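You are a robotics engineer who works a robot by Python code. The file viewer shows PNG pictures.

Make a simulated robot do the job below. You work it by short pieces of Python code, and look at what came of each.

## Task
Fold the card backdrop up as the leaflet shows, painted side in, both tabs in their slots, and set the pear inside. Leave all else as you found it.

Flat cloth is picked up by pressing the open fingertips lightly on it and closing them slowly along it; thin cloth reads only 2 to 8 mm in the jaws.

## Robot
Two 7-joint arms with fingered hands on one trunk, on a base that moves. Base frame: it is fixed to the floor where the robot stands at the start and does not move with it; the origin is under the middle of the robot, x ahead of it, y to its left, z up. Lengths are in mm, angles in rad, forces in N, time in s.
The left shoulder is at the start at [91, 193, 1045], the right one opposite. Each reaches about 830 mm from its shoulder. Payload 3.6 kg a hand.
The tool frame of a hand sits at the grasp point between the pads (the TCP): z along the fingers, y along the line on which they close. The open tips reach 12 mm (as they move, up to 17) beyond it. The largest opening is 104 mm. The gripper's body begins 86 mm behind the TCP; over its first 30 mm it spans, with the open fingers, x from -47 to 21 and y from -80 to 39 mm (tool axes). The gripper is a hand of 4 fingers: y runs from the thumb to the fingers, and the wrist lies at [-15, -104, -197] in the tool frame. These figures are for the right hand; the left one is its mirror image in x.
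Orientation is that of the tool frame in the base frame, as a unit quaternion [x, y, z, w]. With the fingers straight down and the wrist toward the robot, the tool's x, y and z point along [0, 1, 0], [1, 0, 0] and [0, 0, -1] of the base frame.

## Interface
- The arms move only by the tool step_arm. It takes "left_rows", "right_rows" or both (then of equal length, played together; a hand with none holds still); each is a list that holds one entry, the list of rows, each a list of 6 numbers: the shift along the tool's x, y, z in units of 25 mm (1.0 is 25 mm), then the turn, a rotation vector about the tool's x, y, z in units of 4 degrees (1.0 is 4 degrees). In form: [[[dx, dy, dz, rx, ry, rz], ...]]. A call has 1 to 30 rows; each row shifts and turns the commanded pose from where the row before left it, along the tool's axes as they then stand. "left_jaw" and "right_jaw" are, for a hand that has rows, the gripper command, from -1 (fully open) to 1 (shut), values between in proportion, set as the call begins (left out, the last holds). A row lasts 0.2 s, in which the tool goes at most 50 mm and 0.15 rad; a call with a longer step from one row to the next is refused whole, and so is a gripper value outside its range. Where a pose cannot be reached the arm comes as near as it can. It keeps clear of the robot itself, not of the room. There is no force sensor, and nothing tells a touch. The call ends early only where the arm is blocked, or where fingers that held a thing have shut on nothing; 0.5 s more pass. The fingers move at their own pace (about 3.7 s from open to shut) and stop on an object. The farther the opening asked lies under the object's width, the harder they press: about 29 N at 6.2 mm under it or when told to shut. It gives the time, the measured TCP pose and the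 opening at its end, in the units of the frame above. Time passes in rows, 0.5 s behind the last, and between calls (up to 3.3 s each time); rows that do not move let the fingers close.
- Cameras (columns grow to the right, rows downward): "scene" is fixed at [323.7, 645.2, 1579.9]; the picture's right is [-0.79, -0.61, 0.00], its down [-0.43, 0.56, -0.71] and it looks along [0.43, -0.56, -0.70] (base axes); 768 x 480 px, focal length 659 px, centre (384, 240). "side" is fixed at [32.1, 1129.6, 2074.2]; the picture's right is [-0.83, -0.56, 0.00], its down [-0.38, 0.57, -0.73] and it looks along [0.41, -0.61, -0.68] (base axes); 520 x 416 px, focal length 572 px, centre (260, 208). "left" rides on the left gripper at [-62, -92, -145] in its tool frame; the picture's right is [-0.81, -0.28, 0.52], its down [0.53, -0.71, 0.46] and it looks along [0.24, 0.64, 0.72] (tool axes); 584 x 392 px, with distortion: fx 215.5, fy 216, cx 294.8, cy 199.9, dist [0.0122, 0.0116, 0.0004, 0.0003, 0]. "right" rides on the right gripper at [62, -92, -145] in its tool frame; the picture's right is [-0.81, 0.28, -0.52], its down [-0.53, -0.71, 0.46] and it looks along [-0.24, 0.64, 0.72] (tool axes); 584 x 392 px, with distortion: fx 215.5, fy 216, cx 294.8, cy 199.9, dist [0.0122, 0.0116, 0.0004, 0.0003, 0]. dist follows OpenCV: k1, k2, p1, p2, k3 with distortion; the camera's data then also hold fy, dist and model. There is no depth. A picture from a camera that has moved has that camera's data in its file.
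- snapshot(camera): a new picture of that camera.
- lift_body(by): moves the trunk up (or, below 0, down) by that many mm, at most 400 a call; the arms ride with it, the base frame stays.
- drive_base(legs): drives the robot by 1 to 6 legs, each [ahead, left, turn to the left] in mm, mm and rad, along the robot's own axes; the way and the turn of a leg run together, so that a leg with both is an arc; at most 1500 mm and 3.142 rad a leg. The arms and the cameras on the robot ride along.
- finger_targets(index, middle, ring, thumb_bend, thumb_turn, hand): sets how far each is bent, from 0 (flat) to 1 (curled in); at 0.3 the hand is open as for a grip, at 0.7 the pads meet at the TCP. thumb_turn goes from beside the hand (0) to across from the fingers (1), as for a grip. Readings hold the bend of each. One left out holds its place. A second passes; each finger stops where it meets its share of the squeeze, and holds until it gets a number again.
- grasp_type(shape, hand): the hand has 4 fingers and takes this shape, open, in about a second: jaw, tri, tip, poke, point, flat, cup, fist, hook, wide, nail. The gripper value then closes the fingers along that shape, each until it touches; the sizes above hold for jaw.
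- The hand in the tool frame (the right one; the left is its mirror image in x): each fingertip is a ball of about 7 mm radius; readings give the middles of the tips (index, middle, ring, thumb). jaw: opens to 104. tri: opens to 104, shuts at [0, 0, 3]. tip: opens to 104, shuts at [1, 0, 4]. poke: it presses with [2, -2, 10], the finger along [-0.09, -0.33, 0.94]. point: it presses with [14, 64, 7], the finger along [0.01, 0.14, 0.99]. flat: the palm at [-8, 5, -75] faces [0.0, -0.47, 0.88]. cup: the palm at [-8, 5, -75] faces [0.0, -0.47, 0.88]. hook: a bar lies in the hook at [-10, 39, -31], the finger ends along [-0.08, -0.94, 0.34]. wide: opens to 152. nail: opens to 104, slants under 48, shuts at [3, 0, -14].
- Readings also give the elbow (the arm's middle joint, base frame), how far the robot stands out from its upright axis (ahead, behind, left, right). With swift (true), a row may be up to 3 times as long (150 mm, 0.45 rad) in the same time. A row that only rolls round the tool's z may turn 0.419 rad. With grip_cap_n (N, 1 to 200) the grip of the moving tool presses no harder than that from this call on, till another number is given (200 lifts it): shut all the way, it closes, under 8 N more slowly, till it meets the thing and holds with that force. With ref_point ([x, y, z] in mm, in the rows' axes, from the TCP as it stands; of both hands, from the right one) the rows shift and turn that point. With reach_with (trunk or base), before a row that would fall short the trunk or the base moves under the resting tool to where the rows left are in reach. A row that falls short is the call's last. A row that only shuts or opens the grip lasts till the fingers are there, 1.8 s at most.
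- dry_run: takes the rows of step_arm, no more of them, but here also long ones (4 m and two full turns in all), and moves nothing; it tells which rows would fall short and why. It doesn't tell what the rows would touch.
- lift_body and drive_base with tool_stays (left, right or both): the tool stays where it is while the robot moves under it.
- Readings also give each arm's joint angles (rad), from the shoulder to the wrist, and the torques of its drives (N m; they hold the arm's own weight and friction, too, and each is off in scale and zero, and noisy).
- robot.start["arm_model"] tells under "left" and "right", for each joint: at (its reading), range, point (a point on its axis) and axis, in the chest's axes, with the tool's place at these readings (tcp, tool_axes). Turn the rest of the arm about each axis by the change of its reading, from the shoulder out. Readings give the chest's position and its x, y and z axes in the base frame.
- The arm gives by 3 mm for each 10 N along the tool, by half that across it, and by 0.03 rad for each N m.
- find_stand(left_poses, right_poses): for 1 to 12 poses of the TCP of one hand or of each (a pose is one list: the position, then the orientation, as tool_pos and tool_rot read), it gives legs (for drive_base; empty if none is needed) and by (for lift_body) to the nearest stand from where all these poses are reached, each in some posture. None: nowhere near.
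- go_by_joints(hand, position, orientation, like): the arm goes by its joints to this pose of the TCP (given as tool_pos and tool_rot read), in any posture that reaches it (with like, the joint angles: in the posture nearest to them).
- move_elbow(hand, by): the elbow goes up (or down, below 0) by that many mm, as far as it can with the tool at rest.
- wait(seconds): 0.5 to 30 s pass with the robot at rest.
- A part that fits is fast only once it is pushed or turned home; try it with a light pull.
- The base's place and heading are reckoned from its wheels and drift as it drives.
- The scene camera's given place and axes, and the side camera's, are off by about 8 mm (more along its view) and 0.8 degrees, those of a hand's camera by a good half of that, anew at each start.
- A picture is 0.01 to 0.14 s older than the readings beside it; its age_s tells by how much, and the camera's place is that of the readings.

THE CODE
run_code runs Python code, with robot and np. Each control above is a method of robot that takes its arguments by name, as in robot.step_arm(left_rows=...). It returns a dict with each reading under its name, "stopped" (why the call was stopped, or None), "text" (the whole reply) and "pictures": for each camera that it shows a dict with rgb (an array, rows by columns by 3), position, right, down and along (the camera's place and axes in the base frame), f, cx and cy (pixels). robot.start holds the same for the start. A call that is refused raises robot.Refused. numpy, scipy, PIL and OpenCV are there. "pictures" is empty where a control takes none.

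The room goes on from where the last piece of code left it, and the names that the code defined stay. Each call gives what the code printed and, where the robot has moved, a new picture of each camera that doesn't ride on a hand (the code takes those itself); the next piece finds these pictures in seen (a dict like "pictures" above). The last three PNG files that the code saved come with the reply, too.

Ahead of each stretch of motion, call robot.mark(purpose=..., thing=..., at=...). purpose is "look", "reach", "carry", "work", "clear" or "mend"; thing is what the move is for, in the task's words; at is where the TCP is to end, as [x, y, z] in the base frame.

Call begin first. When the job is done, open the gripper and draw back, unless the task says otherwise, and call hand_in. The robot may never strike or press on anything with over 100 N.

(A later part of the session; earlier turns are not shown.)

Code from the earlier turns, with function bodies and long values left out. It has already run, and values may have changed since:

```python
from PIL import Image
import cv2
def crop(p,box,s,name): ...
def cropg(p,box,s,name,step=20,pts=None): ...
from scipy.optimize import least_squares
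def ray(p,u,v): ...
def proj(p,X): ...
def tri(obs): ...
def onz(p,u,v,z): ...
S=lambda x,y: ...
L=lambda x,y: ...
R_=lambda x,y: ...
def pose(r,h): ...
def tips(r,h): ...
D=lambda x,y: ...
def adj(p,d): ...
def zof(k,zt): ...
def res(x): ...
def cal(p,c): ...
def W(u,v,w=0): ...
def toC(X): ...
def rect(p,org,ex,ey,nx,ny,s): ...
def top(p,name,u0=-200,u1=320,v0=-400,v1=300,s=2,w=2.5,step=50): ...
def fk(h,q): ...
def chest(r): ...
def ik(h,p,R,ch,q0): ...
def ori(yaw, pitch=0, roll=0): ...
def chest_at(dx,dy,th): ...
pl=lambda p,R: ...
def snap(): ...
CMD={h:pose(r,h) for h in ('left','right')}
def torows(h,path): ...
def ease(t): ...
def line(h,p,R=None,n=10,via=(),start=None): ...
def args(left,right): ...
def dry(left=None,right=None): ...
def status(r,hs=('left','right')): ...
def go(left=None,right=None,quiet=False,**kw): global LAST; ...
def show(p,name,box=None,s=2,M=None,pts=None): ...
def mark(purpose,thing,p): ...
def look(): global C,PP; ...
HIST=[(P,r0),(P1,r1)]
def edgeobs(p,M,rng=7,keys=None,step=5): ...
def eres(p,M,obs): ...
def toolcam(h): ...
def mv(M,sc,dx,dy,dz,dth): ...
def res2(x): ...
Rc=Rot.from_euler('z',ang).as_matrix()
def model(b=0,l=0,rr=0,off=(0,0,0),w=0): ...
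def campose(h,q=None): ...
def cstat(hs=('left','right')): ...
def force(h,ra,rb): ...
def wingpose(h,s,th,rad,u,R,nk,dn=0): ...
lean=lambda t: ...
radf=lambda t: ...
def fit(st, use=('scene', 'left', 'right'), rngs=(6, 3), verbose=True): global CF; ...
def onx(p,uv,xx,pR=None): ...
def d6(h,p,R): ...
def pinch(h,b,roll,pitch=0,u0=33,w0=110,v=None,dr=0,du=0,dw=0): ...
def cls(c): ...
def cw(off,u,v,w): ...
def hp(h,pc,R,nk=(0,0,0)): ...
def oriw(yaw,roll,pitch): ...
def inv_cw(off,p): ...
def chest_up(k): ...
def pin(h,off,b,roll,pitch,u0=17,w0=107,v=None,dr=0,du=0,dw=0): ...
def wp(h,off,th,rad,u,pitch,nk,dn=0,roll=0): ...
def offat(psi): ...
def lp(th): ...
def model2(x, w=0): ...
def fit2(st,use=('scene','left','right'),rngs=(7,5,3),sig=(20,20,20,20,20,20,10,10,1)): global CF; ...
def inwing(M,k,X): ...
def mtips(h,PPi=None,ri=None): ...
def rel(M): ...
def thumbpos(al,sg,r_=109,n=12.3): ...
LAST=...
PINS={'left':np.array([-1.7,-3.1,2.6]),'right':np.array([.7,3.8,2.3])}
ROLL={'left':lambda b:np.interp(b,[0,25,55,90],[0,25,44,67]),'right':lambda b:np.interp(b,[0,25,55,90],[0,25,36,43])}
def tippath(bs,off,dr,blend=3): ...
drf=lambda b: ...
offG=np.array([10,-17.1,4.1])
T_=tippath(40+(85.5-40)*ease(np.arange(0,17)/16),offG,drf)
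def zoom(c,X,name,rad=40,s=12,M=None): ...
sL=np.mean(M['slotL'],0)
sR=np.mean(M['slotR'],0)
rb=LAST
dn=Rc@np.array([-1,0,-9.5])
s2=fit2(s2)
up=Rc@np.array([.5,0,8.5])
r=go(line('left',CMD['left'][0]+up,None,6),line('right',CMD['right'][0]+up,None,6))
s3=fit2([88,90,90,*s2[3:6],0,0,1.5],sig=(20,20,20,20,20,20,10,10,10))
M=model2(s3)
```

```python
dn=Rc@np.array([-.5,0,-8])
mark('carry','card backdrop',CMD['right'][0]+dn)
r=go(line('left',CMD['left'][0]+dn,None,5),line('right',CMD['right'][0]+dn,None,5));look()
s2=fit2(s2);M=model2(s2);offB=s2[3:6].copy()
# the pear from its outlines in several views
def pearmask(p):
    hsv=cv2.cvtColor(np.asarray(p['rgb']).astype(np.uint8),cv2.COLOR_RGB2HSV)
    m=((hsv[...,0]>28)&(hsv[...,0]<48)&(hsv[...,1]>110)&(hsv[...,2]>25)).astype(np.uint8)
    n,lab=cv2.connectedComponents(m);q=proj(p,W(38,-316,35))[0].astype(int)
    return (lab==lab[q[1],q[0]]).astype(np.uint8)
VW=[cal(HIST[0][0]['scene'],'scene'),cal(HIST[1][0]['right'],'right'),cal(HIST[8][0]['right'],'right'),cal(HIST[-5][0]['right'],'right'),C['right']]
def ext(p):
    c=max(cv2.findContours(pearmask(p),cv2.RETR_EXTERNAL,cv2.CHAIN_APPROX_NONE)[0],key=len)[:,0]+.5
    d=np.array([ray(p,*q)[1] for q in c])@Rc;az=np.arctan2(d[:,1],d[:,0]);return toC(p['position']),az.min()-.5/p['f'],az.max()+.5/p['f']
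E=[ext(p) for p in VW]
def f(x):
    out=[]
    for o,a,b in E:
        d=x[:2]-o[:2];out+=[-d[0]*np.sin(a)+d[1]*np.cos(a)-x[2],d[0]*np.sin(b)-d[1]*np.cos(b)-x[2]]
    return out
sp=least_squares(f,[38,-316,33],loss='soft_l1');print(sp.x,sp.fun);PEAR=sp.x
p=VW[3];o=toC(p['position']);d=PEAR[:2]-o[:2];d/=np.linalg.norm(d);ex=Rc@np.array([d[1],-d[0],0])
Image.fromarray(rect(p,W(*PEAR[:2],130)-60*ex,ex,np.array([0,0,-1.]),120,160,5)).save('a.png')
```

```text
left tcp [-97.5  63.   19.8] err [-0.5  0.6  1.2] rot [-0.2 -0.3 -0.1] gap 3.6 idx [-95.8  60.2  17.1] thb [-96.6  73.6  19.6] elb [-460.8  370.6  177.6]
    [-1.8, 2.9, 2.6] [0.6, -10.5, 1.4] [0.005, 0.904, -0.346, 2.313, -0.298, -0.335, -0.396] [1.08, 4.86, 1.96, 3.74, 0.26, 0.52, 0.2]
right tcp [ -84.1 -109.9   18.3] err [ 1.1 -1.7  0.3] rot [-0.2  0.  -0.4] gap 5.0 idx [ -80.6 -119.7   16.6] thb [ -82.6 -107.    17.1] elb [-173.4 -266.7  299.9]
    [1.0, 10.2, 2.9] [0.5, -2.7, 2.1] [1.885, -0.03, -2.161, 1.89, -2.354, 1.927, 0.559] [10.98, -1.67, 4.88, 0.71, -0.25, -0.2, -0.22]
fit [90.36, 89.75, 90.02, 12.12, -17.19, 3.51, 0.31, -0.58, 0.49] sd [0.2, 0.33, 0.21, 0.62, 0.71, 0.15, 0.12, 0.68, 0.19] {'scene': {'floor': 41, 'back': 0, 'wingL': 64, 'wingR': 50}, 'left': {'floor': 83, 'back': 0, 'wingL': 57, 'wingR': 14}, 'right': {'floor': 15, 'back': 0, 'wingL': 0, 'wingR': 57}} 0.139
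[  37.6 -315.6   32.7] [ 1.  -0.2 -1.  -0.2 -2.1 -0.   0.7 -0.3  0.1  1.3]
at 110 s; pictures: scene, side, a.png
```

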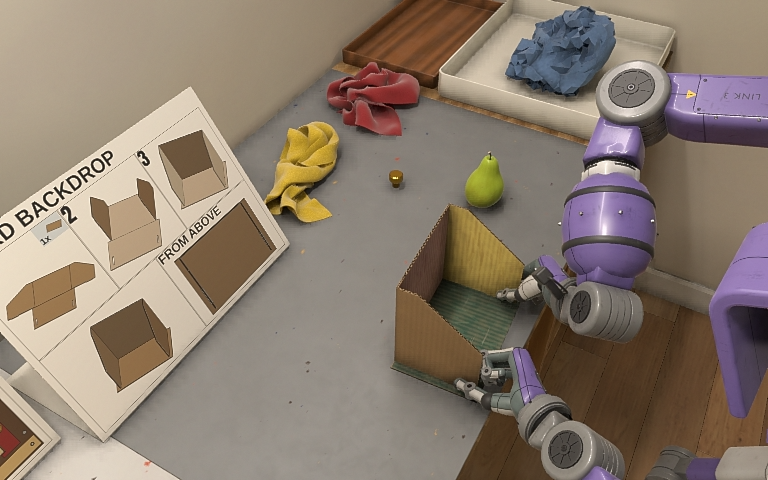

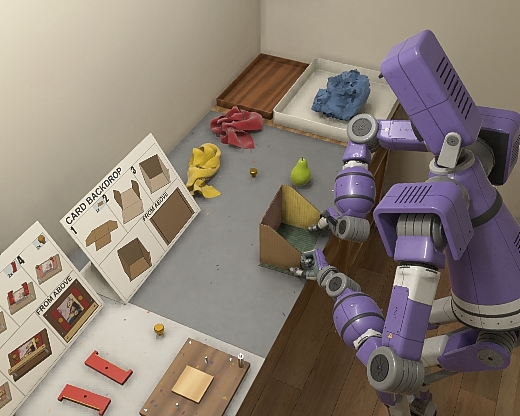

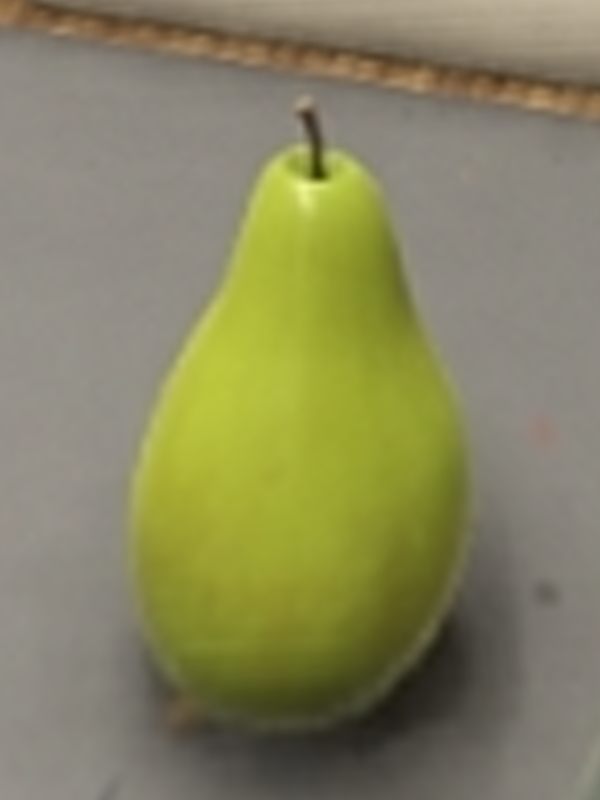

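```python
def handpts(op):
    k=(104-op)/2
    S_=[(14,32,-84,11),(11,44-.35*k,-37,9),(8,53-.75*k,-12,8),(6,59-k,3,7),(-10,36,-86,11),(-10,64-.35*k,-41,9),(-11,66-.75*k,-13,8),(-11,59-k,4,7),(-36,32,-88,11),(-34,64-.35*k,-45,9),(-31,66-.75*k,-17,8),(-28,60-k,0,7),
        (0,-40,-95,22),(0,-48+.35*k,-50,13),(0,-52+.75*k,-17,9),(0,-60+k,2,8),(-15,-104,-197,50),(-15,-71,-153,42),(62,-92,-145,25)]
    S_+=[(x,y,z,12) for x in(-35,9) for y,z in((25,-90),(0,-103),(-30,-118),(-55,-132))]
    return np.array(S_,float)
def panelpts(M):
    out=[]
    for k in('back','wingL','wingR'):
        poly=M[k];c=np.mean(poly,0)
        for a,b in zip(poly,poly[1:]+poly[:1]):
            for q in np.linspace(a,b,max(2,int(np.linalg.norm(a-b)/5))): out+=list(np.linspace(c,q,16))
    return np.array(out)
from scipy.spatial import cKDTree
TREE=cKDTree(panelpts(M))
def clear(p,R,op,h='right'):
    S_=handpts(op);X=p+(S_[:,:3]*[1 if h=='right' else -1,1,1])@R.T
    Xc=toC(X);tb=np.where(Xc[:,0]>-146,Xc[:,2],np.hypot(Xc[:,0]+146,np.maximum(Xc[:,2],0)))-S_[:,3]
    return round((TREE.query(X)[0]-S_[:,3]).min(),1),round(tb.min(),1)
GP=np.array([-4,0,-1.]);ch=chest(LAST);q0=np.array(LAST['right_joint angles'])
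for ro in(30,38):
    for yaw in(-45,-60,-75,-90):
        p,R=hp('right',[*PEAR[:2],31],ori(yaw,0,ro),GP);q,e,m,_=ik('right',p,R,ch,q0)
        p2,R2=hp('right',cw(offB,-64,2,33),ori(yaw,0,ro),GP);q2,e2,m2,_=ik('right',p2,R2,ch,q0)
        p3,R3=hp('right',cw(offB,-180,0,60),ori(yaw,0,ro),GP);q3,e3,m3,_=ik('right',p3,R3,ch,q0)
        print(ro,yaw,'pick',q.round(2).tolist(),round(e,1),round(m,2),'place',round(e2,1),round(m2,2),clear(p2,R2,84),'front',round(e3,1),round(m3,2))
```

```text
30 -45 pick [2.1, 0.78, -2.22, 1.83, -2.74, 0.88, -0.58] 0.1 0.12 place 0.0 0.35 (np.float64(7.7), np.float64(14.1)) front 0.0 0.24
30 -60 pick [2.12, 0.66, -2.25, 1.83, -2.63, 1.12, -0.35] 0.0 0.23 place 0.0 0.29 (np.float64(9.1), np.float64(14.1)) front 0.1 0.13
30 -75 pick [2.11, 0.54, -2.22, 1.77, -2.47, 1.32, -0.18] 0.0 0.35 place 0.1 0.17 (np.float64(15.8), np.float64(14.1)) front 0.1 0.06
30 -90 pick [2.1, 0.42, -2.2, 1.66, -2.28, 1.45, -0.04] 0.0 0.36 place 0.1 0.06 (np.float64(21.8), np.float64(14.1)) front 0.1 0.0
38 -45 pick [1.27, 0.9, -1.17, 1.85, -2.86, 0.94, -1.09] 2.7 0.0 place 0.0 0.27 (np.float64(5.7), np.float64(11.4)) front 0.1 0.21
38 -60 pick [2.09, 0.7, -2.27, 1.87, -2.83, 1.1, -0.18] 0.1 0.04 place 0.0 0.29 (np.float64(7.9), np.float64(11.4)) front 0.1 0.1
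38 -75 pick [2.09, 0.56, -2.27, 1.83, -2.64, 1.32, -0.0] 0.1 0.22 place 0.1 0.16 (np.float64(15.3), np.float64(11.4)) front 0.1 0.01
38 -90 pick [2.06, 0.44, -2.22, 1.72, -2.44, 1.49, 0.12] 0.0 0.35 place 0.1 0.05 (np.float64(21.6), np.float64(11.4)) front 0.2 0.0
at 110 s; pictures: none, as the robot has not moved
```

```python
RP=ori(-72,0,30);pick=hp('right',[*PEAR[:2],31],RP,GP);pre=(pick[0]-100*RP[:,2],RP)
pR=[CMD['right']]*4+line('right',*pre,20,via=[W(-150,-108,75),W(-165,-150,105),W(-90,-330,135)])
pL=[CMD['left']]*4+line('left',W(-165,250,110),oriw(4,45,1),20,via=[W(-165,58,45),W(-175,100,70)])
print([clear(*a,45) for a in pR[4:]]);print([clear(*a,45,'left') for a in pL[4:]])
t=dry(pL,pR)
if t.startswith('every row'):
    mark('clear','card backdrop',pre[0])
    r=go(pL,pR,left_jaw=0.13,right_jaw=0.13)
    mark('reach','pear',pick[0])
    r=LAST=robot.grasp_type(shape='jaw',hand='right');look();print(r['right_fingertips'])
    s2=fit2(s2,use=('scene','left'));M=model2(s2)
    show(CF['left'],'a.png',None,2,M=M)
    show(C['right'],'b.png',None,2,pts=[W(*PEAR[:2],31),W(*PEAR[:2],96)])
```

```text
[(np.float64(17.9), np.float64(-6.9)), (np.float64(17.6), np.float64(-2.2)), (np.float64(17.8), np.float64(5.0)), (np.float64(19.2), np.float64(14.1)), (np.float64(22.9), np.float64(24.3)), (np.float64(23.7), np.float64(35.3)), (np.float64(23.2), np.float64(46.4)), (np.float64(24.9), np.float64(57.4)), (np.float64(32.5), np.float64(67.5)), (np.float64(48.7), np.float64(76.8)), (np.float64(70.9), np.float64(84.8)), (np.float64(95.8), np.float64(91.5)), (np.float64(119.7), np.float64(96.5)), (np.float64(140.7), np.float64(99.8)), (np.float64(157.5), np.float64(101.5)), (np.float64(166.2), np.float64(101.8)), (np.float64(164.9), np.float64(101.2)), (np.float64(162.8), np.float64(100.1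)), (np.float64(160.8), np.float64(99.1)), (np.float64(160.0), np.float64(98.7))]
[(np.float64(17.6), np.float64(5.7)), (np.float64(17.7), np.float64(7.3)), (np.float64(19.0), np.float64(9.9)), (np.float64(20.5), np.float64(13.3)), (np.float64(22.6), np.float64(17.5)), (np.float64(20.3), np.float64(22.2)), (np.float64(17.3), np.float64(27.5)), (np.float64(15.3), np.float64(33.3)), (np.float64(15.3), np.float64(40.2)), (np.float64(19.0), np.float64(47.6)), (np.float64(27.4), np.float64(55.1)), (np.float64(40.4), np.float64(62.4)), (np.float64(55.7), np.float64(69.3)), (np.float64(71.9), np.float64(75.9)), (np.float64(88.7), np.float64(82.0)), (np.float64(105.8), np.float64(87.4)), (np.float64(121.7), np.float64(92.1)), (np.float64(134.8), np.float64(95.7)), (np.float64(143.5), np.float64(98.0)), (np.float64(146.6), np.float64(98.8))]
left hand would fall short: row 12, 13, 14, 15, 16 (row 12: joint 4 at its end (1 is at the shoulder); short by 5.0 mm and 0.017 rad; another posture of the arm reaches the last pose; with reach_with the robot looks for a place from which the rows are in reach)
left fingertips at the last pose, as now bent (base frame): [[467.0, 352.0, 906.0], [430.0, 351.0, 956.0], [436.0, 354.0, 974.0], [465.0, 365.0, 908.0]]
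right fingertips at the last pose, as now bent (base frame): [[713.0, -204.0, 916.0], [673.0, -210.0, 965.0], [655.0, -217.0, 962.0], [707.0, -192.0, 917.0]]
at 110 s; pictures: scene, side
```

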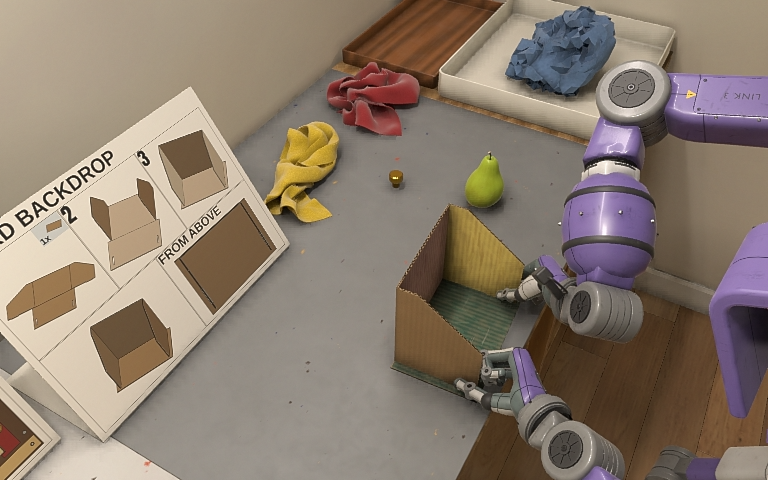

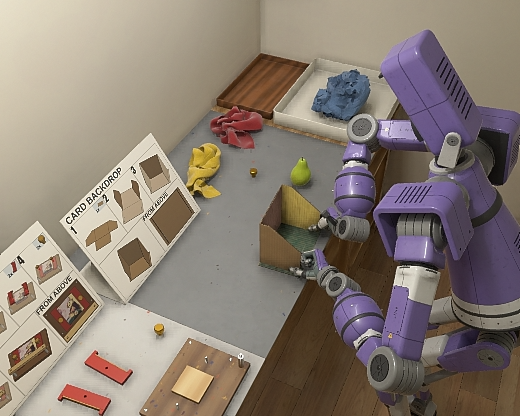

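```python
pL=[CMD['left']]*4+line('left',W(-140,240,55),oriw(4,50,-12),20,via=[W(-165,56,28),W(-185,95,32)])
print([float(clear(*a,45,'left')[0]) for a in pL[4:]]);print([float(clear(*a,45,'left')[1]) for a in pL[4:]])
q=np.array(LAST['left_joint angles'])
for p,R in pL[5::3]:
    q,e,m,pts=ik('left',p,R,ch,q);print(toC(p),q.round(2).tolist(),round(e,1),round(m,2),'elbow',toC(pts[3]))
t=dry(pL,pR)
if t.startswith('every row'):
    mark('clear','card backdrop',pre[0])
    r=go(pL,pR,left_jaw=0.13,right_jaw=0.13)
    mark('reach','pear',pick[0])
    if not r['stopped']: r=LAST=robot.grasp_type(shape='jaw',hand='right')
    look();print(r['right_fingertips'])
    s2=fit2(s2,use=('scene','left'));M=model2(s2)
    show(CF['left'],'a.png',None,2,M=M)
    show(C['right'],'b.png',None,2,pts=[W(*PEAR[:2],31),W(*PEAR[:2],96)])
```

```text
[17.5, 17.5, 18.5, 19.9, 22.4, 21.7, 19.3, 17.2, 16.1, 17.5, 22.8, 30.3, 38.0, 50.2, 59.9, 72.5, 85.6, 97.0, 104.8, 107.7]
[5.3, 5.8, 6.5, 7.5, 8.6, 9.9, 11.3, 12.8, 15.6, 18.9, 21.9, 24.1, 25.8, 27.4, 29.2, 31.4, 33.8, 35.8, 37.1, 37.6]
[-102.6   62.    19.4] [-0.01, 0.9, -0.35, 2.33, -0.3, -0.36, -0.4] 0.0 0.19 elbow [-463.   371.3  180.1]
[-125.3   63.    22.7] [-0.09, 0.9, -0.33, 2.4, -0.32, -0.42, -0.4] 0.1 0.11 elbow [-478.4  372.9  185.9]
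[-150.2   75.2   27.6] [-0.21, 0.91, -0.26, 2.49, -0.34, -0.49, -0.39] 0.1 0.03 elbow [-495.8  380.   202.1]
[-163.5  107.9   34.1] [-0.4, 0.88, -0.04, 2.51, -0.15, -0.44, -0.52] 7.8 0.0 elbow [-526.3  382.8  223.1]
[-160.2  160.3   42.5] [-0.6, 0.9, 0.28, 2.51, 0.2, -0.39, -0.7] 6.8 0.0 elbow [-541.9  394.1  259.1]
[-147.5  214.7   51. ] [-0.81, 0.97, 0.58, 2.47, 0.45, -0.33, -0.77] 0.1 0.04 elbow [-536.3  410.6  303.2]
[-140.  240.   55.] [-0.82, 0.95, 0.68, 2.42, 0.79, -0.33, -1.05] 0.1 0.09 elbow [-542.8  408.5  305.3]
left hand would fall short: row 14, 15, 16 (row 14: joint 4 at its end (1 is at the shoulder); short by 13.0 mm and 0.035 rad; another posture of the arm reaches the last pose; with reach_with the robot looks for a place from which the rows are in reach)
left fingertips at the last pose, as now bent (base frame): [[494.0, 346.0, 851.0], [456.0, 331.0, 898.0], [460.0, 333.0, 916.0], [489.0, 358.0, 855.0]]
right fingertips at the last pose, as now bent (base frame): [[713.0, -204.0, 916.0], [673.0, -210.0, 965.0], [655.0, -217.0, 962.0], [707.0, -192.0, 917.0]]
at 110 s; pictures: scene, side
```

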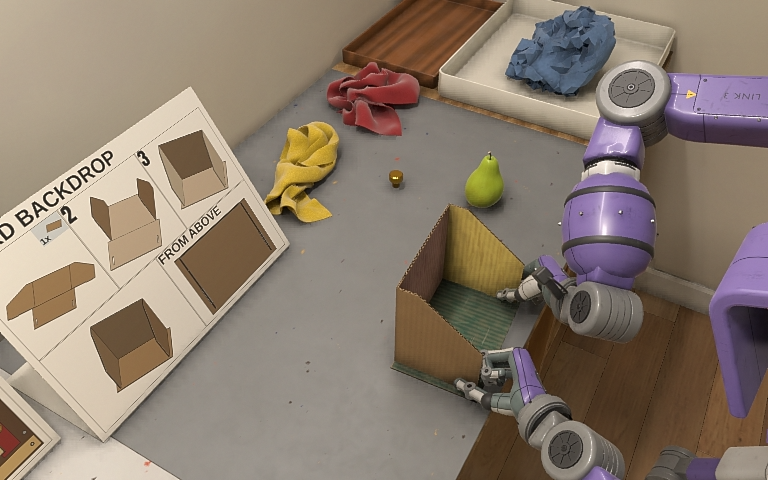

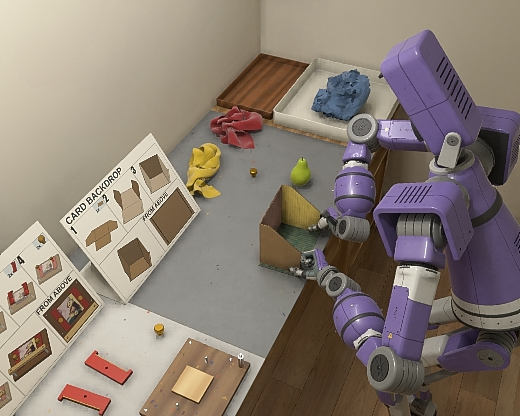

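```python
pp=line('left',W(-85,235,55),None,20,via=[W(-160,54,24),W(-175,95,24)])
pL=[CMD['left']]*4+[(p,oriw(4.1,ROLL['left'](85.5)-20*ease(np.clip((i-9)/10,0,1)),1)) for i,(p,R) in enumerate(pp)]
cl=[clear(*a,45,'left') for a in pL[4:]];print(np.array(cl).T)
q=np.array(LAST['left_joint angles'])
for p,R in pL[5::3]:
    q,e,m,pts=ik('left',p,R,ch,q);print(toC(p),q.round(2).tolist(),round(e,1),round(m,2),'elbow',toC(pts[3]))
t=dry(pL,pR)
if t.startswith('every row') and min(c[0] for c in cl)>6:
    mark('clear','card backdrop',pre[0])
    r=go(pL,pR,left_jaw=0.13,right_jaw=0.13)
    mark('reach','pear',pick[0])
    if not r['stopped']: r=LAST=robot.grasp_type(shape='jaw',hand='right')
    look();print(r['right_fingertips'])
    s2=fit2(s2,use=('scene','left'));M=model2(s2)
    show(CF['left'],'a.png',None,2,M=M)
    show(C['right'],'b.png',None,2,pts=[W(*PEAR[:2],31),W(*PEAR[:2],96)])
```

```text
[[ 17.5  17.4  18.2  19.2  20.8  22.4  19.9  16.6  13.   10.7  13.4  20.3
   27.7  39.6  52.   68.   82.8  95.2 103.4 106.4]
 [  5.2   5.5   6.    6.7   7.4   8.2   9.2  10.4  11.9  13.7  16.   18.7
   21.9  25.5  29.3  33.1  36.6  39.4  41.3  42. ]]
[-102.2   61.8   19. ] [-0.01, 0.9, -0.34, 2.32, -0.31, -0.34, -0.4] 0.0 0.19 elbow [-464.2  370.8  179.6]
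[-122.8   62.3   20.9] [-0.11, 0.87, -0.3, 2.36, -0.35, -0.33, -0.41] 0.1 0.15 elbow [-485.5  369.8  184. ]
[-143.2   74.1   23.9] [-0.26, 0.86, -0.2, 2.4, -0.39, -0.27, -0.4] 0.1 0.11 elbow [-511.8  372.4  198.3]
[-147.2  106.3   29.5] [-0.41, 0.89, -0.02, 2.4, -0.36, -0.17, -0.36] 0.1 0.11 elbow [-525.   385.1  226.3]
[-129.2  157.6   38.9] [-0.62, 1.1, 0.29, 2.36, -0.18, -0.1, -0.21] 0.1 0.15 elbow [-492.3  419.5  285.8]
[-100.3  210.6   49.7] [-0.45, 0.94, 0.53, 2.24, 1.56, -0.5, -1.77] 0.0 0.27 elbow [-511.6  401.   249.1]
[-85. 235.  55.] [-0.42, 1.0, 0.59, 2.15, 1.69, -0.61, -1.78] 0.0 0.36 elbow [-492.1  409.5  256.5]
every row is in reach
left fingertips at the last pose, as now bent (base frame): [[548.0, 349.0, 851.0], [512.0, 348.0, 902.0], [519.0, 352.0, 920.0], [546.0, 362.0, 853.0]]
right fingertips at the last pose, as now bent (base frame): [[713.0, -204.0, 916.0], [673.0, -210.0, 965.0], [655.0, -217.0, 962.0], [707.0, -192.0, 917.0]]
left tcp [-84.7 234.9  54.4] err [ 0.3 -0.1 -0.6] rot [-0.   0.1 -0.1] gap 44.6 idx [-79.8 206.4  51.9] thb [-84.6 266.5  51.5] elb [-439.8  437.2  356.4]
    [0.3, 28.7, 4.3] [-0.4, -31.6, 3.1] [-1.18, 1.307, 1.038, 2.152, -0.791, 0.204, 0.881] [2.59, -1.73, 6.13, 1.11, 0.2, -0.15, -0.01]
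right tcp [  -5.2 -330.   119.4] err [ 0.7 -2.4 -0.4] rot [ 0.1  0.  -0.2] gap 44.9 idx [   5.4 -358.1  115.5] thb [ -13.4 -301.2  116.3] elb [-269.4 -482.8  423. ]
    [-0.6, 30.0, 4.1] [-0.7, -29.9, 3.2] [2.363, 0.744, -2.244, 2.112, -2.4, 1.396, -0.258] [13.39, -0.89, 5.64, -0.46, -0.8, 0.41, 0.01]
[[6.2, 58.1, 2.9], [-10.6, 53.5, 4.6], [-27.3, 50.7, 1.9], [0.2, -57.4, 2.0]]
fit [90.24, 89.66, 90.5, 15.82, -16.99, 2.74, 0.0, 0.47, 0.66] sd [0.26, 0.34, 0.48, 0.92, 1.2, 0.14, 0.16, 1.23, 0.27] {'scene': {'floor': 59, 'back': 0, 'wingL': 74, 'wingR': 59}, 'left': {'floor': 76, 'back': 1, 'wingL': 22, 'wingR': 56}} 0.128
at 118 s; pictures: scene, side, a.png, b.png
```

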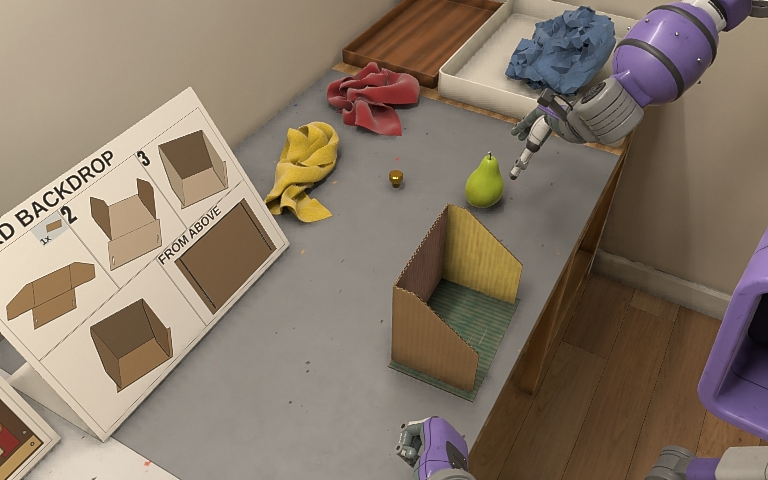

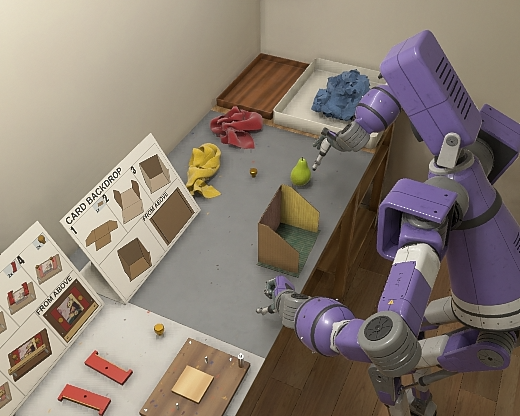

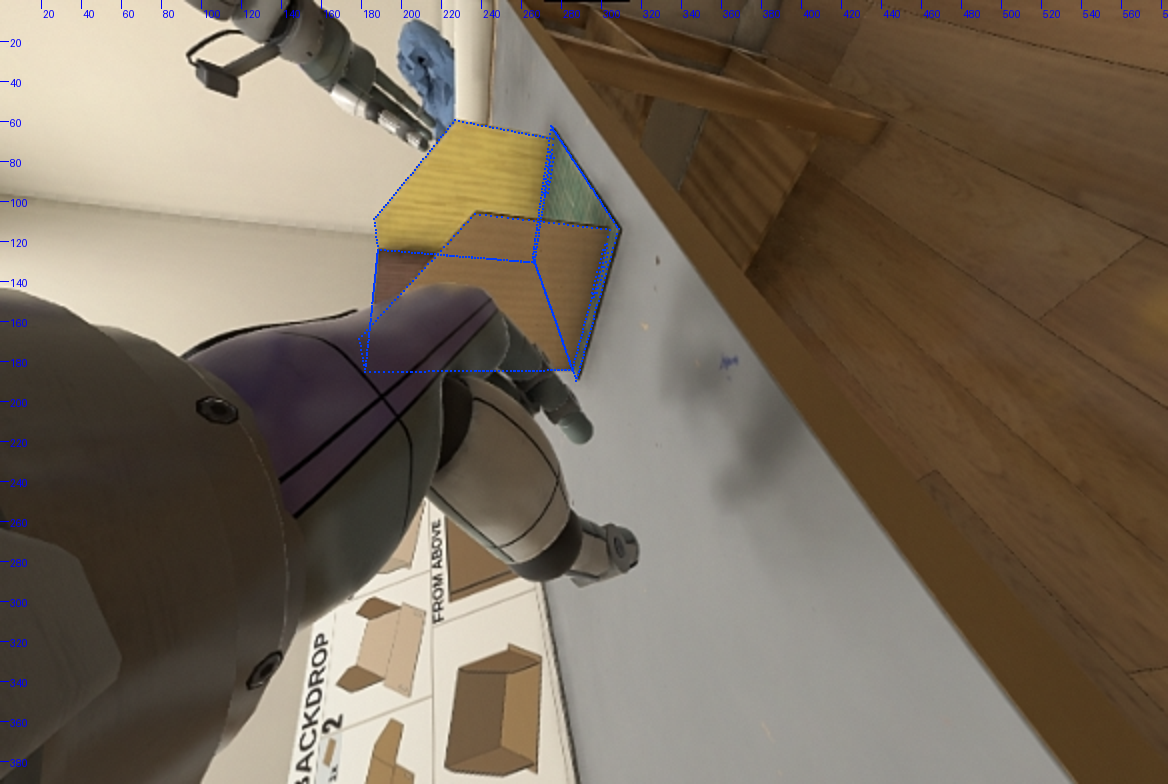

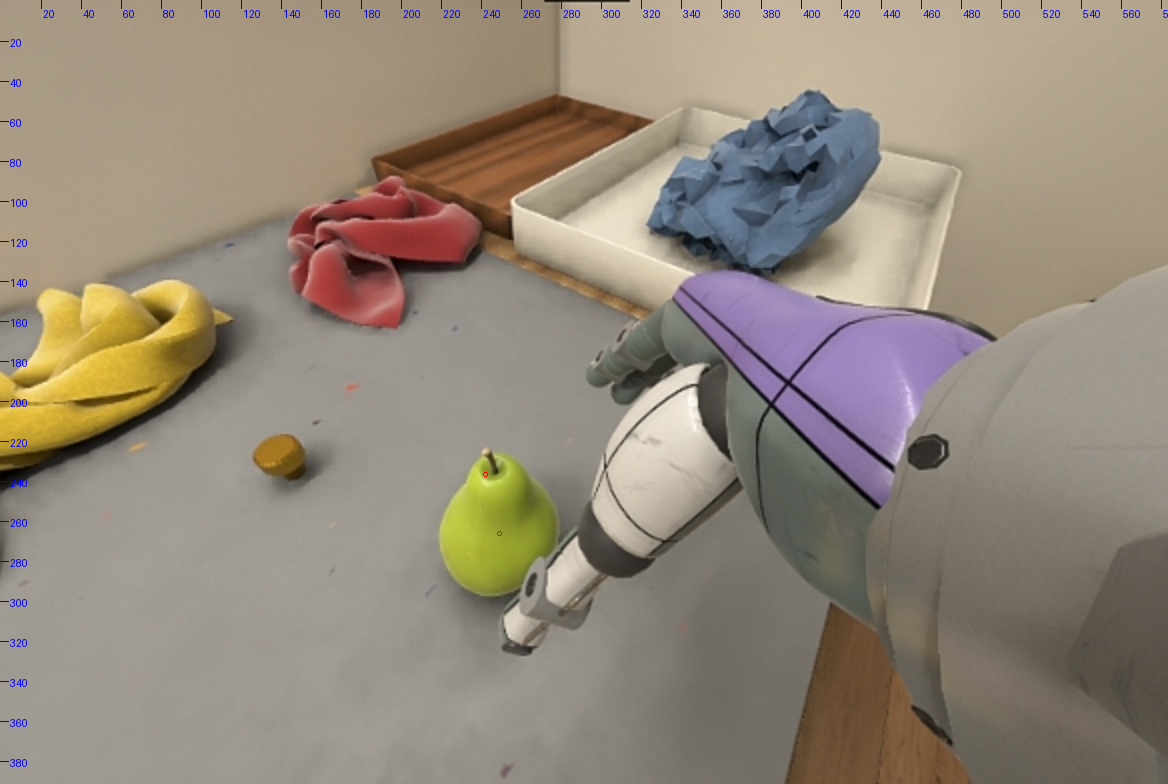

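```python
offB=s2[3:6].copy();TREE=cKDTree(panelpts(M))
pR=line('right',*pick,10)
t=dry(None,pR)
if t.startswith('every row'):
    mark('reach','pear',pick[0])
    r=go(None,pR,right_jaw=-0.68,grip_cap_n=14)
    r=go(None,[pick],right_jaw=1,grip_cap_n=14);look();print(r['right_fingertips'],[toC(q) for q in tips(r,'right')])
    show(C['right'],'b.png',(180,120,400,340),4,pts=tips(r,'right'))
    show(C['scene'],'a.png',(440,110,580,230),7)
```

```text
every row is in reach
right fingertips at the last pose, as now bent (base frame): [[783.0, -223.0, 832.0], [771.0, -230.0, 823.0], [756.0, -237.0, 818.0], [726.0, -120.0, 830.0]]
right tcp [  42.6 -314.    33.7] err [ 1.  -1.8  0.5] rot [ 0.1  0.  -0.2] gap 87.3 idx [  64.4 -359.9   32.9] thb [  28.2 -264.    31.7] elb [-224.5 -435.7  370.4]
    [5.5, 50.4, 4.0] [0.3, -52.0, 2.5] [2.128, 0.559, -2.25, 1.789, -2.496, 1.269, -0.199] [15.5, -0.65, 6.04, -0.81, -0.62, 0.32, -0.08]
right tcp [  42.7 -314.1   33.4] err [ 1.1 -1.9  0.2] rot [ 0.1  0.  -0.2] gap 54.7 idx [  60.  -343.3   33. ] thb [  33.6 -278.5   32. ] elb [-224.5 -435.7  370.4]
    [6.4, 33.1, 4.1] [1.2, -36.7, 2.3] [2.128, 0.559, -2.251, 1.789, -2.496, 1.269, -0.199] [16.19, -0.39, 5.83, -0.76, -0.88, 0.39, -0.04]
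[[6.4, 33.1, 4.1], [-10.2, 36.3, 3.9], [-28.2, 30.6, 0.2], [1.2, -36.7, 2.3]] [array([  60. , -343.3,   33. ]), array([  47.2, -350.8,   24.9]), array([  28.9, -350.7,   19.1]), array([  33.6, -278.5,   32. ])]
at 122 s; pictures: scene, side, b.png, a.png
```

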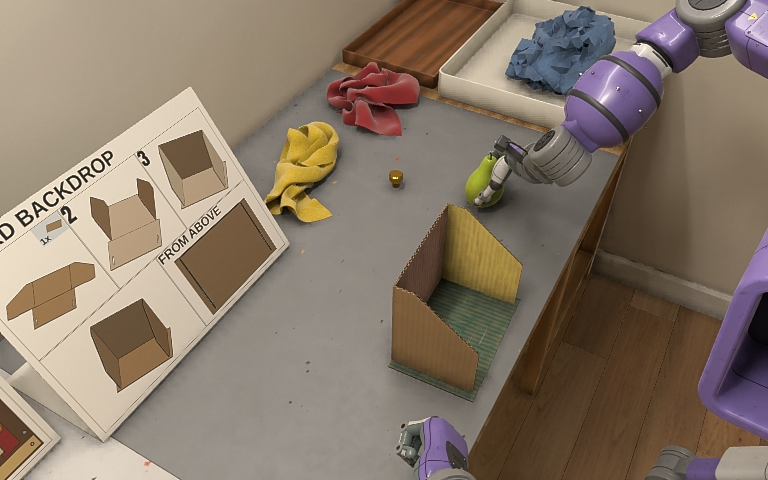

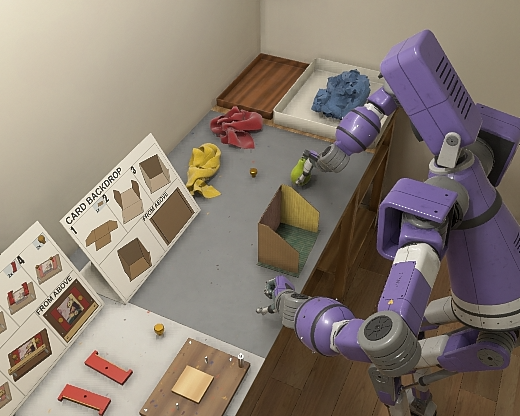

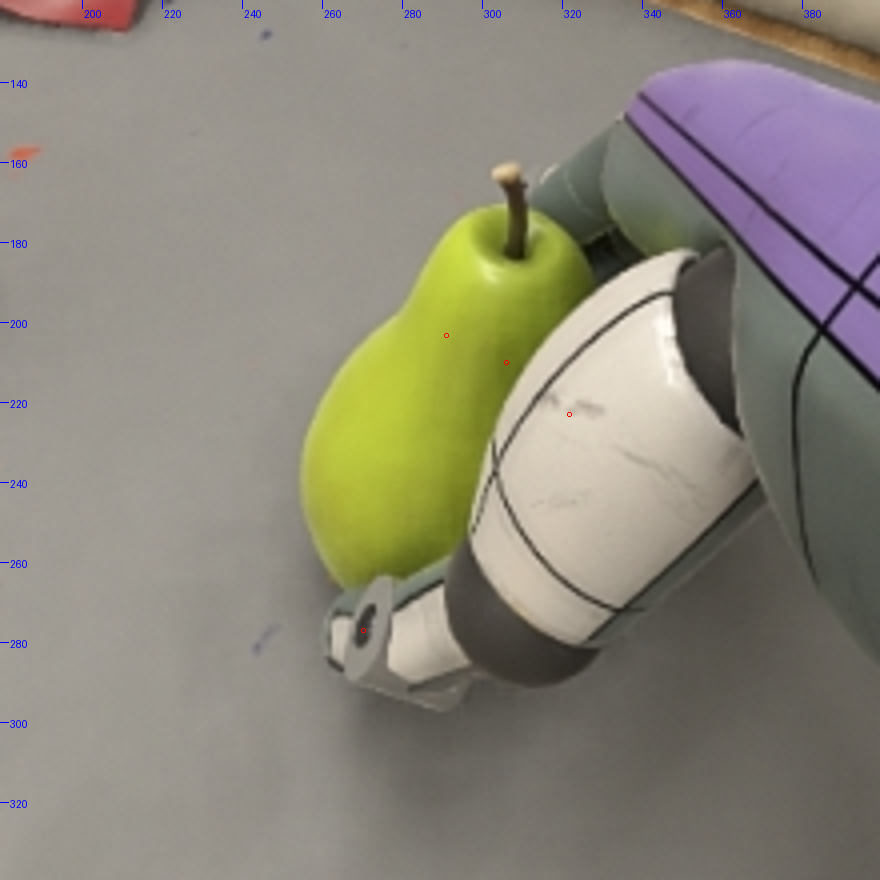

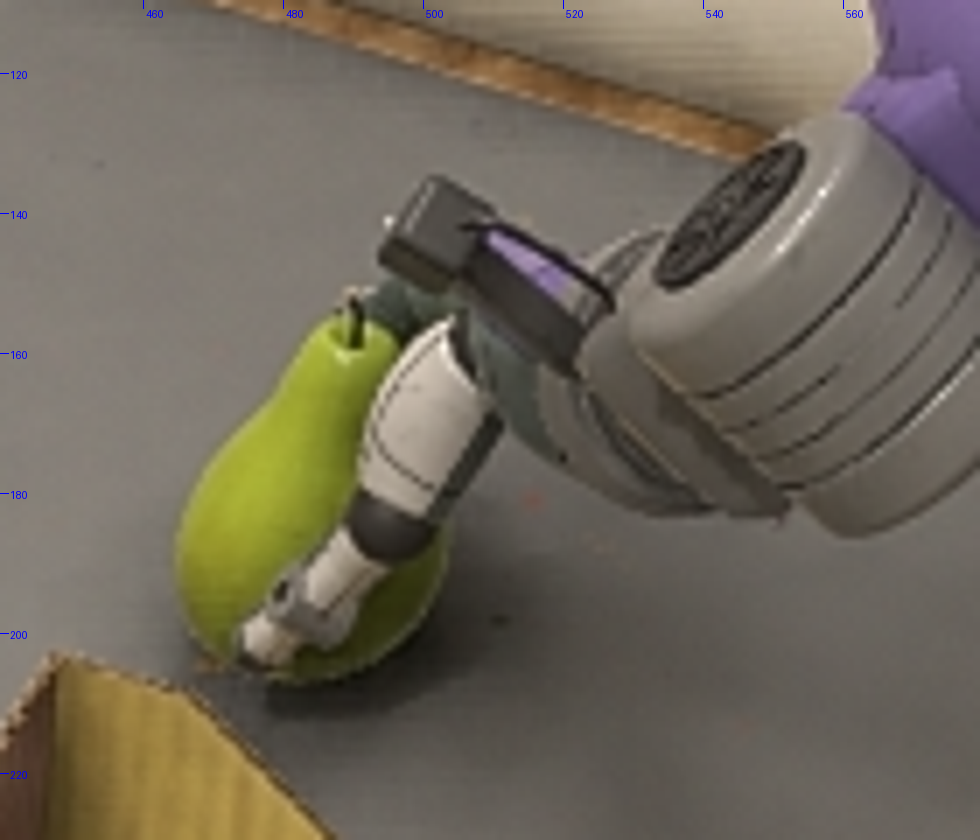

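```python
G0=np.asarray(PP['right']['rgb']).astype(np.uint8)
RQ=ori(-68,0,30);place=hp('right',cw(offB,-66,3,33),RQ,GP);hov=place[0]+[0,0,14]
pp=line('right',hov,None,28,via=[pick[0]+[0,0,60],W(-150,-320,85),W(-270,-150,70),W(-185,-10,60),W(-120,-18,52)])
pR=[(p,ori(-72+4*a+12*np.sin(np.pi*a**2),0,30)) for (p,_),a in zip(pp,ease(np.arange(1,29)/28))]
cl=np.array([[*clear(p,R,58),TREE.query(p+R@GP)[0]-34] for p,R in pR]);print(cl.T);print([toC(p).round(0).tolist() for p,R in pR])
t=dry(None,pR)
if t.startswith('every row') and cl[:,0].min()>10 and cl[:,2].min()>12:
    mark('carry','pear',place[0])
    r=go(None,pR);look();print(r['right_fingertips'])
    G1=np.asarray(PP['right']['rgb']).astype(np.uint8)
    Image.fromarray(np.hstack([G0[140:300,230:360],G1[140:300,230:360]])).resize((1300,800),Image.BICUBIC).save('a.png')
    show(C['right'],'b.png',None,2,M=M)
```

```text
[[102.2 103.1 104.7 106.9 109.4 112.6 117.1 122.4 128.  113.4  95.4  82.2
   76.3  77.5  61.1  44.3  34.3  33.1  26.2  18.1  16.6  12.7  12.2  13.6
   14.7  15.3  15.9  16. ]
 [ 13.5  17.2  22.6  29.1  35.9  42.3  47.7  51.8  54.5  55.7  55.5  54.3
   54.6  56.3  54.8  51.5  46.6  40.2  36.2  34.2  32.5  31.1  30.1  29.3
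   28.8  28.4  28.2  28.1]
 [174.1 174.1 173.9 173.4 172.2 169.3 163.9 155.  141.8 123.8 102.8  83.
   66.1  53.3  45.3  41.8  41.8  43.6  46.4  49.5  52.8  53.8  51.9  51.1
   46.   38.4  33.6  32. ]]
[[42.0, -312.0, 34.0], [41.0, -312.0, 38.0], [39.0, -312.0, 44.0], [34.0, -312.0, 50.0], [24.0, -311.0, 57.0], [10.0, -309.0, 63.0], [-10.0, -304.0, 69.0], [-34.0, -296.0, 73.0], [-61.0, -284.0, 75.0], [-89.0, -267.0, 77.0], [-116.0, -245.0, 77.0], [-139.0, -219.0, 75.0], [-158.0, -191.0, 73.0], [-170.0, -160.0, 71.0], [-176.0, -130.0, 68.0], [-175.0, -102.0, 65.0], [-169.0, -78.0, 62.0], [-158.0, -57.0, 60.0], [-144.0, -42.0, 57.0], [-128.0, -30.0, 55.0], [-112.0, -23.0, 54.0], [-97.0, -19.0, 52.0], [-83.0, -16.0, 51.0], [-70.0, -15.0, 50.0], [-60.0, -14.0, 50.0], [-53.0, -14.0, 49.0], [-48.0, -14.0, 49.0], [-46.0, -13.0, 49.0]]
every row is in reach
right fingertips at the last pose, as now bent (base frame): [[644.0, 84.0, 847.0], [633.0, 74.0, 839.0], [616.0, 70.0, 834.0], [605.0, 142.0, 846.0]]
right tcp [-45.2 -16.7  49.2] err [ 1.1 -3.3  0. ] rot [ 0.1  0.2 -0.1] gap 53.2 idx [-27.3 -45.2  48.8] thb [-57.5  17.   46.8] elb [-188.  -248.9  252.9]
    [5.0, 33.1, 3.2] [-0.2, -35.9, 2.8] [1.686, -0.068, -1.751, 1.679, -2.604, 1.965, -0.218] [14.21, -2.52, 6.64, 2.31, -0.9, 0.44, -0.07]
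[[5.0, 33.1, 3.2], [-10.7, 35.7, 4.6], [-28.2, 30.1, 0.4], [-0.2, -35.9, 2.8]]
at 128 s; pictures: scene, side, a.png, b.png
```

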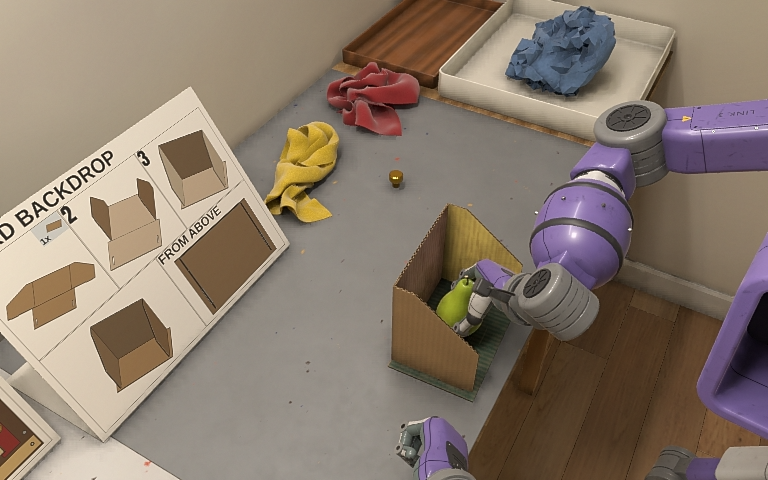

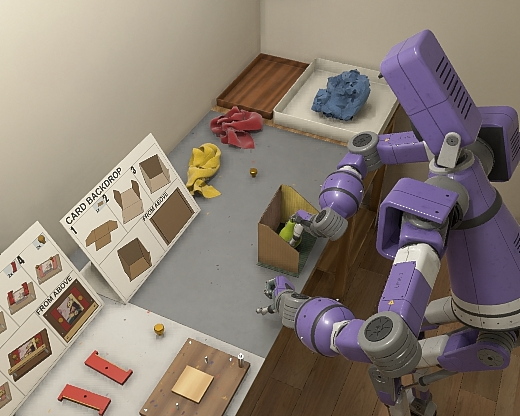

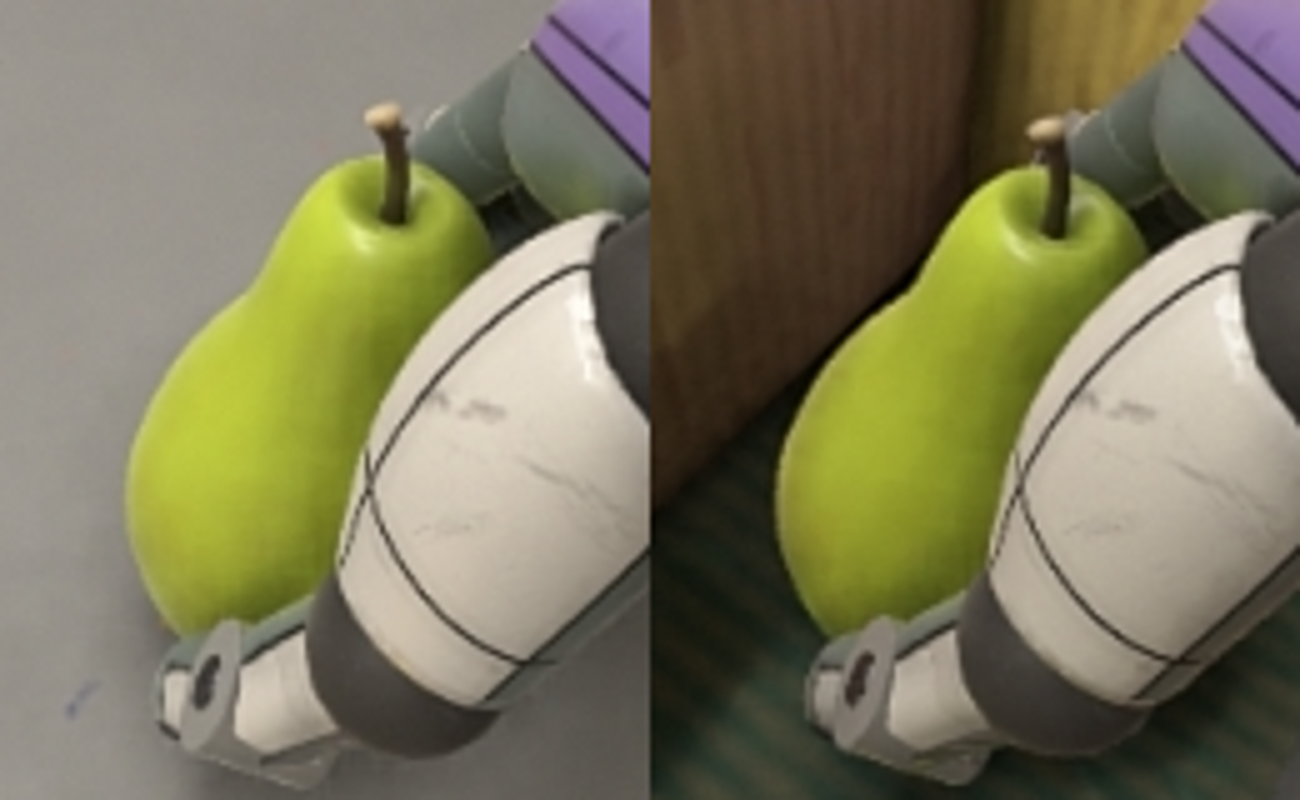

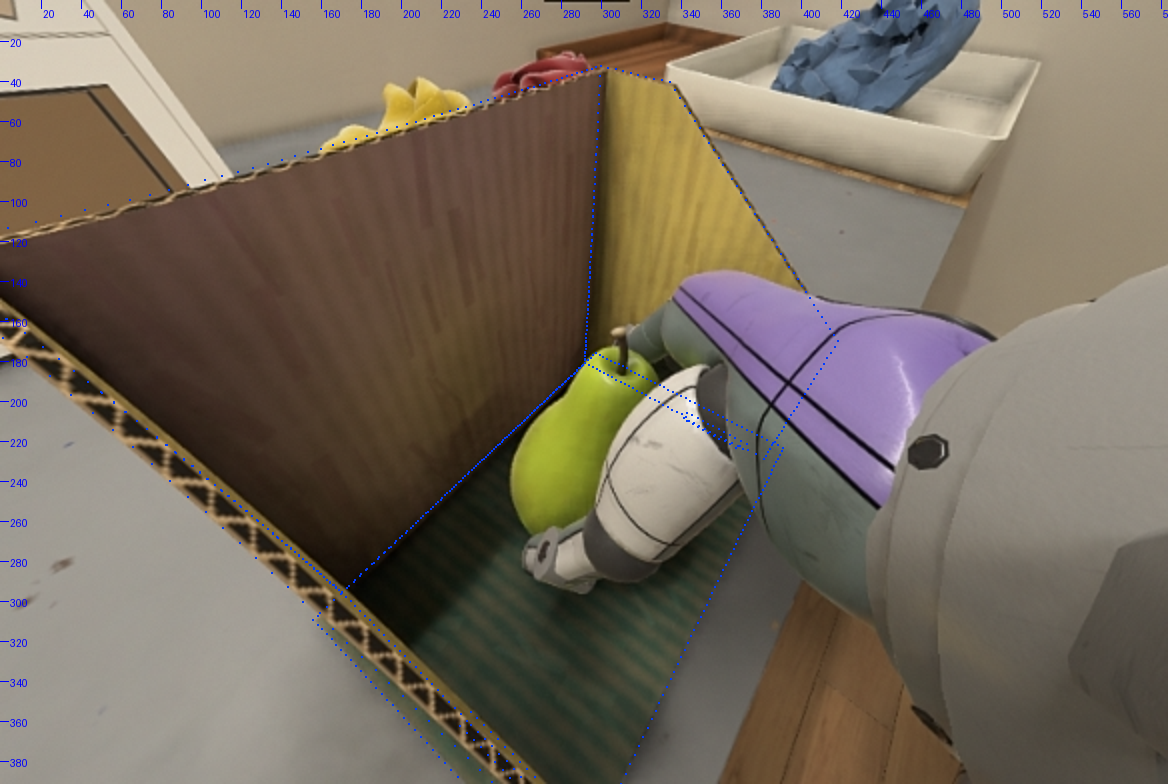

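```python
pd=place[0]+Rc@[0,2,-.7]
pR=line('right',pd,RQ,7)
out=line('right',W(-150,-110,190),ori(-58,0,25),18,via=[pd-70*RQ[:,2],pd-140*RQ[:,2]+Rc@[-25,0,0]],start=pR[-1])
def pearclear(p,R,op):
    S_=handpts(op);X=p+S_[:,:3]@R.T;c=pd+RQ@GP
    return min((np.linalg.norm(X-(c+[0,0,z]),axis=1)-S_[:,3]-rr).min() for z,rr in((0,32),(25,24),(52,14),(76,5)))
print(np.array([[*clear(p,R,82),pearclear(p,R,82)] for p,R in out]).T)
t=dry(None,pR+out)
if t.startswith('every row'):
    mark('carry','pear',pd)
    r=go(None,pR)
    mark('clear','pear',pd)
    r=go(None,[pR[-1]]*3,right_jaw=-0.58);look();print(r['right_fingertips'])
    G1=np.asarray(PP['right']['rgb']).astype(np.uint8)
    Image.fromarray(np.hstack([G0[140:320,230:360],G1[140:320,230:360]])).resize((1300,900),Image.BICUBIC).save('a.png')
```

```text
[[ 13.6  12.7  11.1   9.    6.3   5.4   8.3  10.2  16.9  25.8  36.3  47.8
   58.6  68.7  77.4  84.2  88.6  90.1]
 [ 15.1  19.8  27.1  36.6  48.   60.7  74.4  88.3 102.2 115.6 128.  139.1
  148.8 156.7 163.  167.5 170.2 171.2]
 [  6.4   8.7  10.6  14.   18.4  24.6  34.9  45.2  58.9  73.3  88.2 102.5
  113.9 124.1 132.7 139.3 143.5 145. ]]
every row is in reach
right fingertips at the last pose, as now bent (base frame): [[558.0, -22.0, 987.0], [549.0, -33.0, 980.0], [532.0, -40.0, 977.0], [510.0, 27.0, 986.0]]
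right tcp [-45.6 -13.2  35.4] err [ 0.7 -1.8  0.9] rot [ 0.2  0.1 -0. ] gap 53.2 idx [-27.  -41.5  35.5] thb [-56.5  20.7  33.3] elb [-189.2 -244.6  245.4]
    [5.9, 33.2, 3.1] [1.2, -35.5, 3.2] [1.669, -0.079, -1.775, 1.648, -2.62, 1.939, -0.208] [11.43, -2.55, 4.84, 2.42, -0.02, 0.32, -0.09]
right tcp [-45.3 -12.3  33.3] err [ 1.  -0.8 -1.2] rot [0.1 0.3 0.1] gap 81.8 idx [-20.6 -54.6  32.8] thb [-62.   33.7  31.1] elb [-192.7 -245.8  249.7]
    [5.9, 48.5, 3.7] [0.4, -48.9, 2.9] [1.665, -0.079, -1.777, 1.644, -2.621, 1.936, -0.208] [13.41, -3.03, 5.86, 2.24, -0.7, 0.37, -0.05]
[[5.9, 48.5, 3.7], [-11.1, 47.4, 3.3], [-28.5, 48.9, 0.2], [0.4, -48.9, 2.9]]
at 132 s; pictures: scene, side, a.png
```

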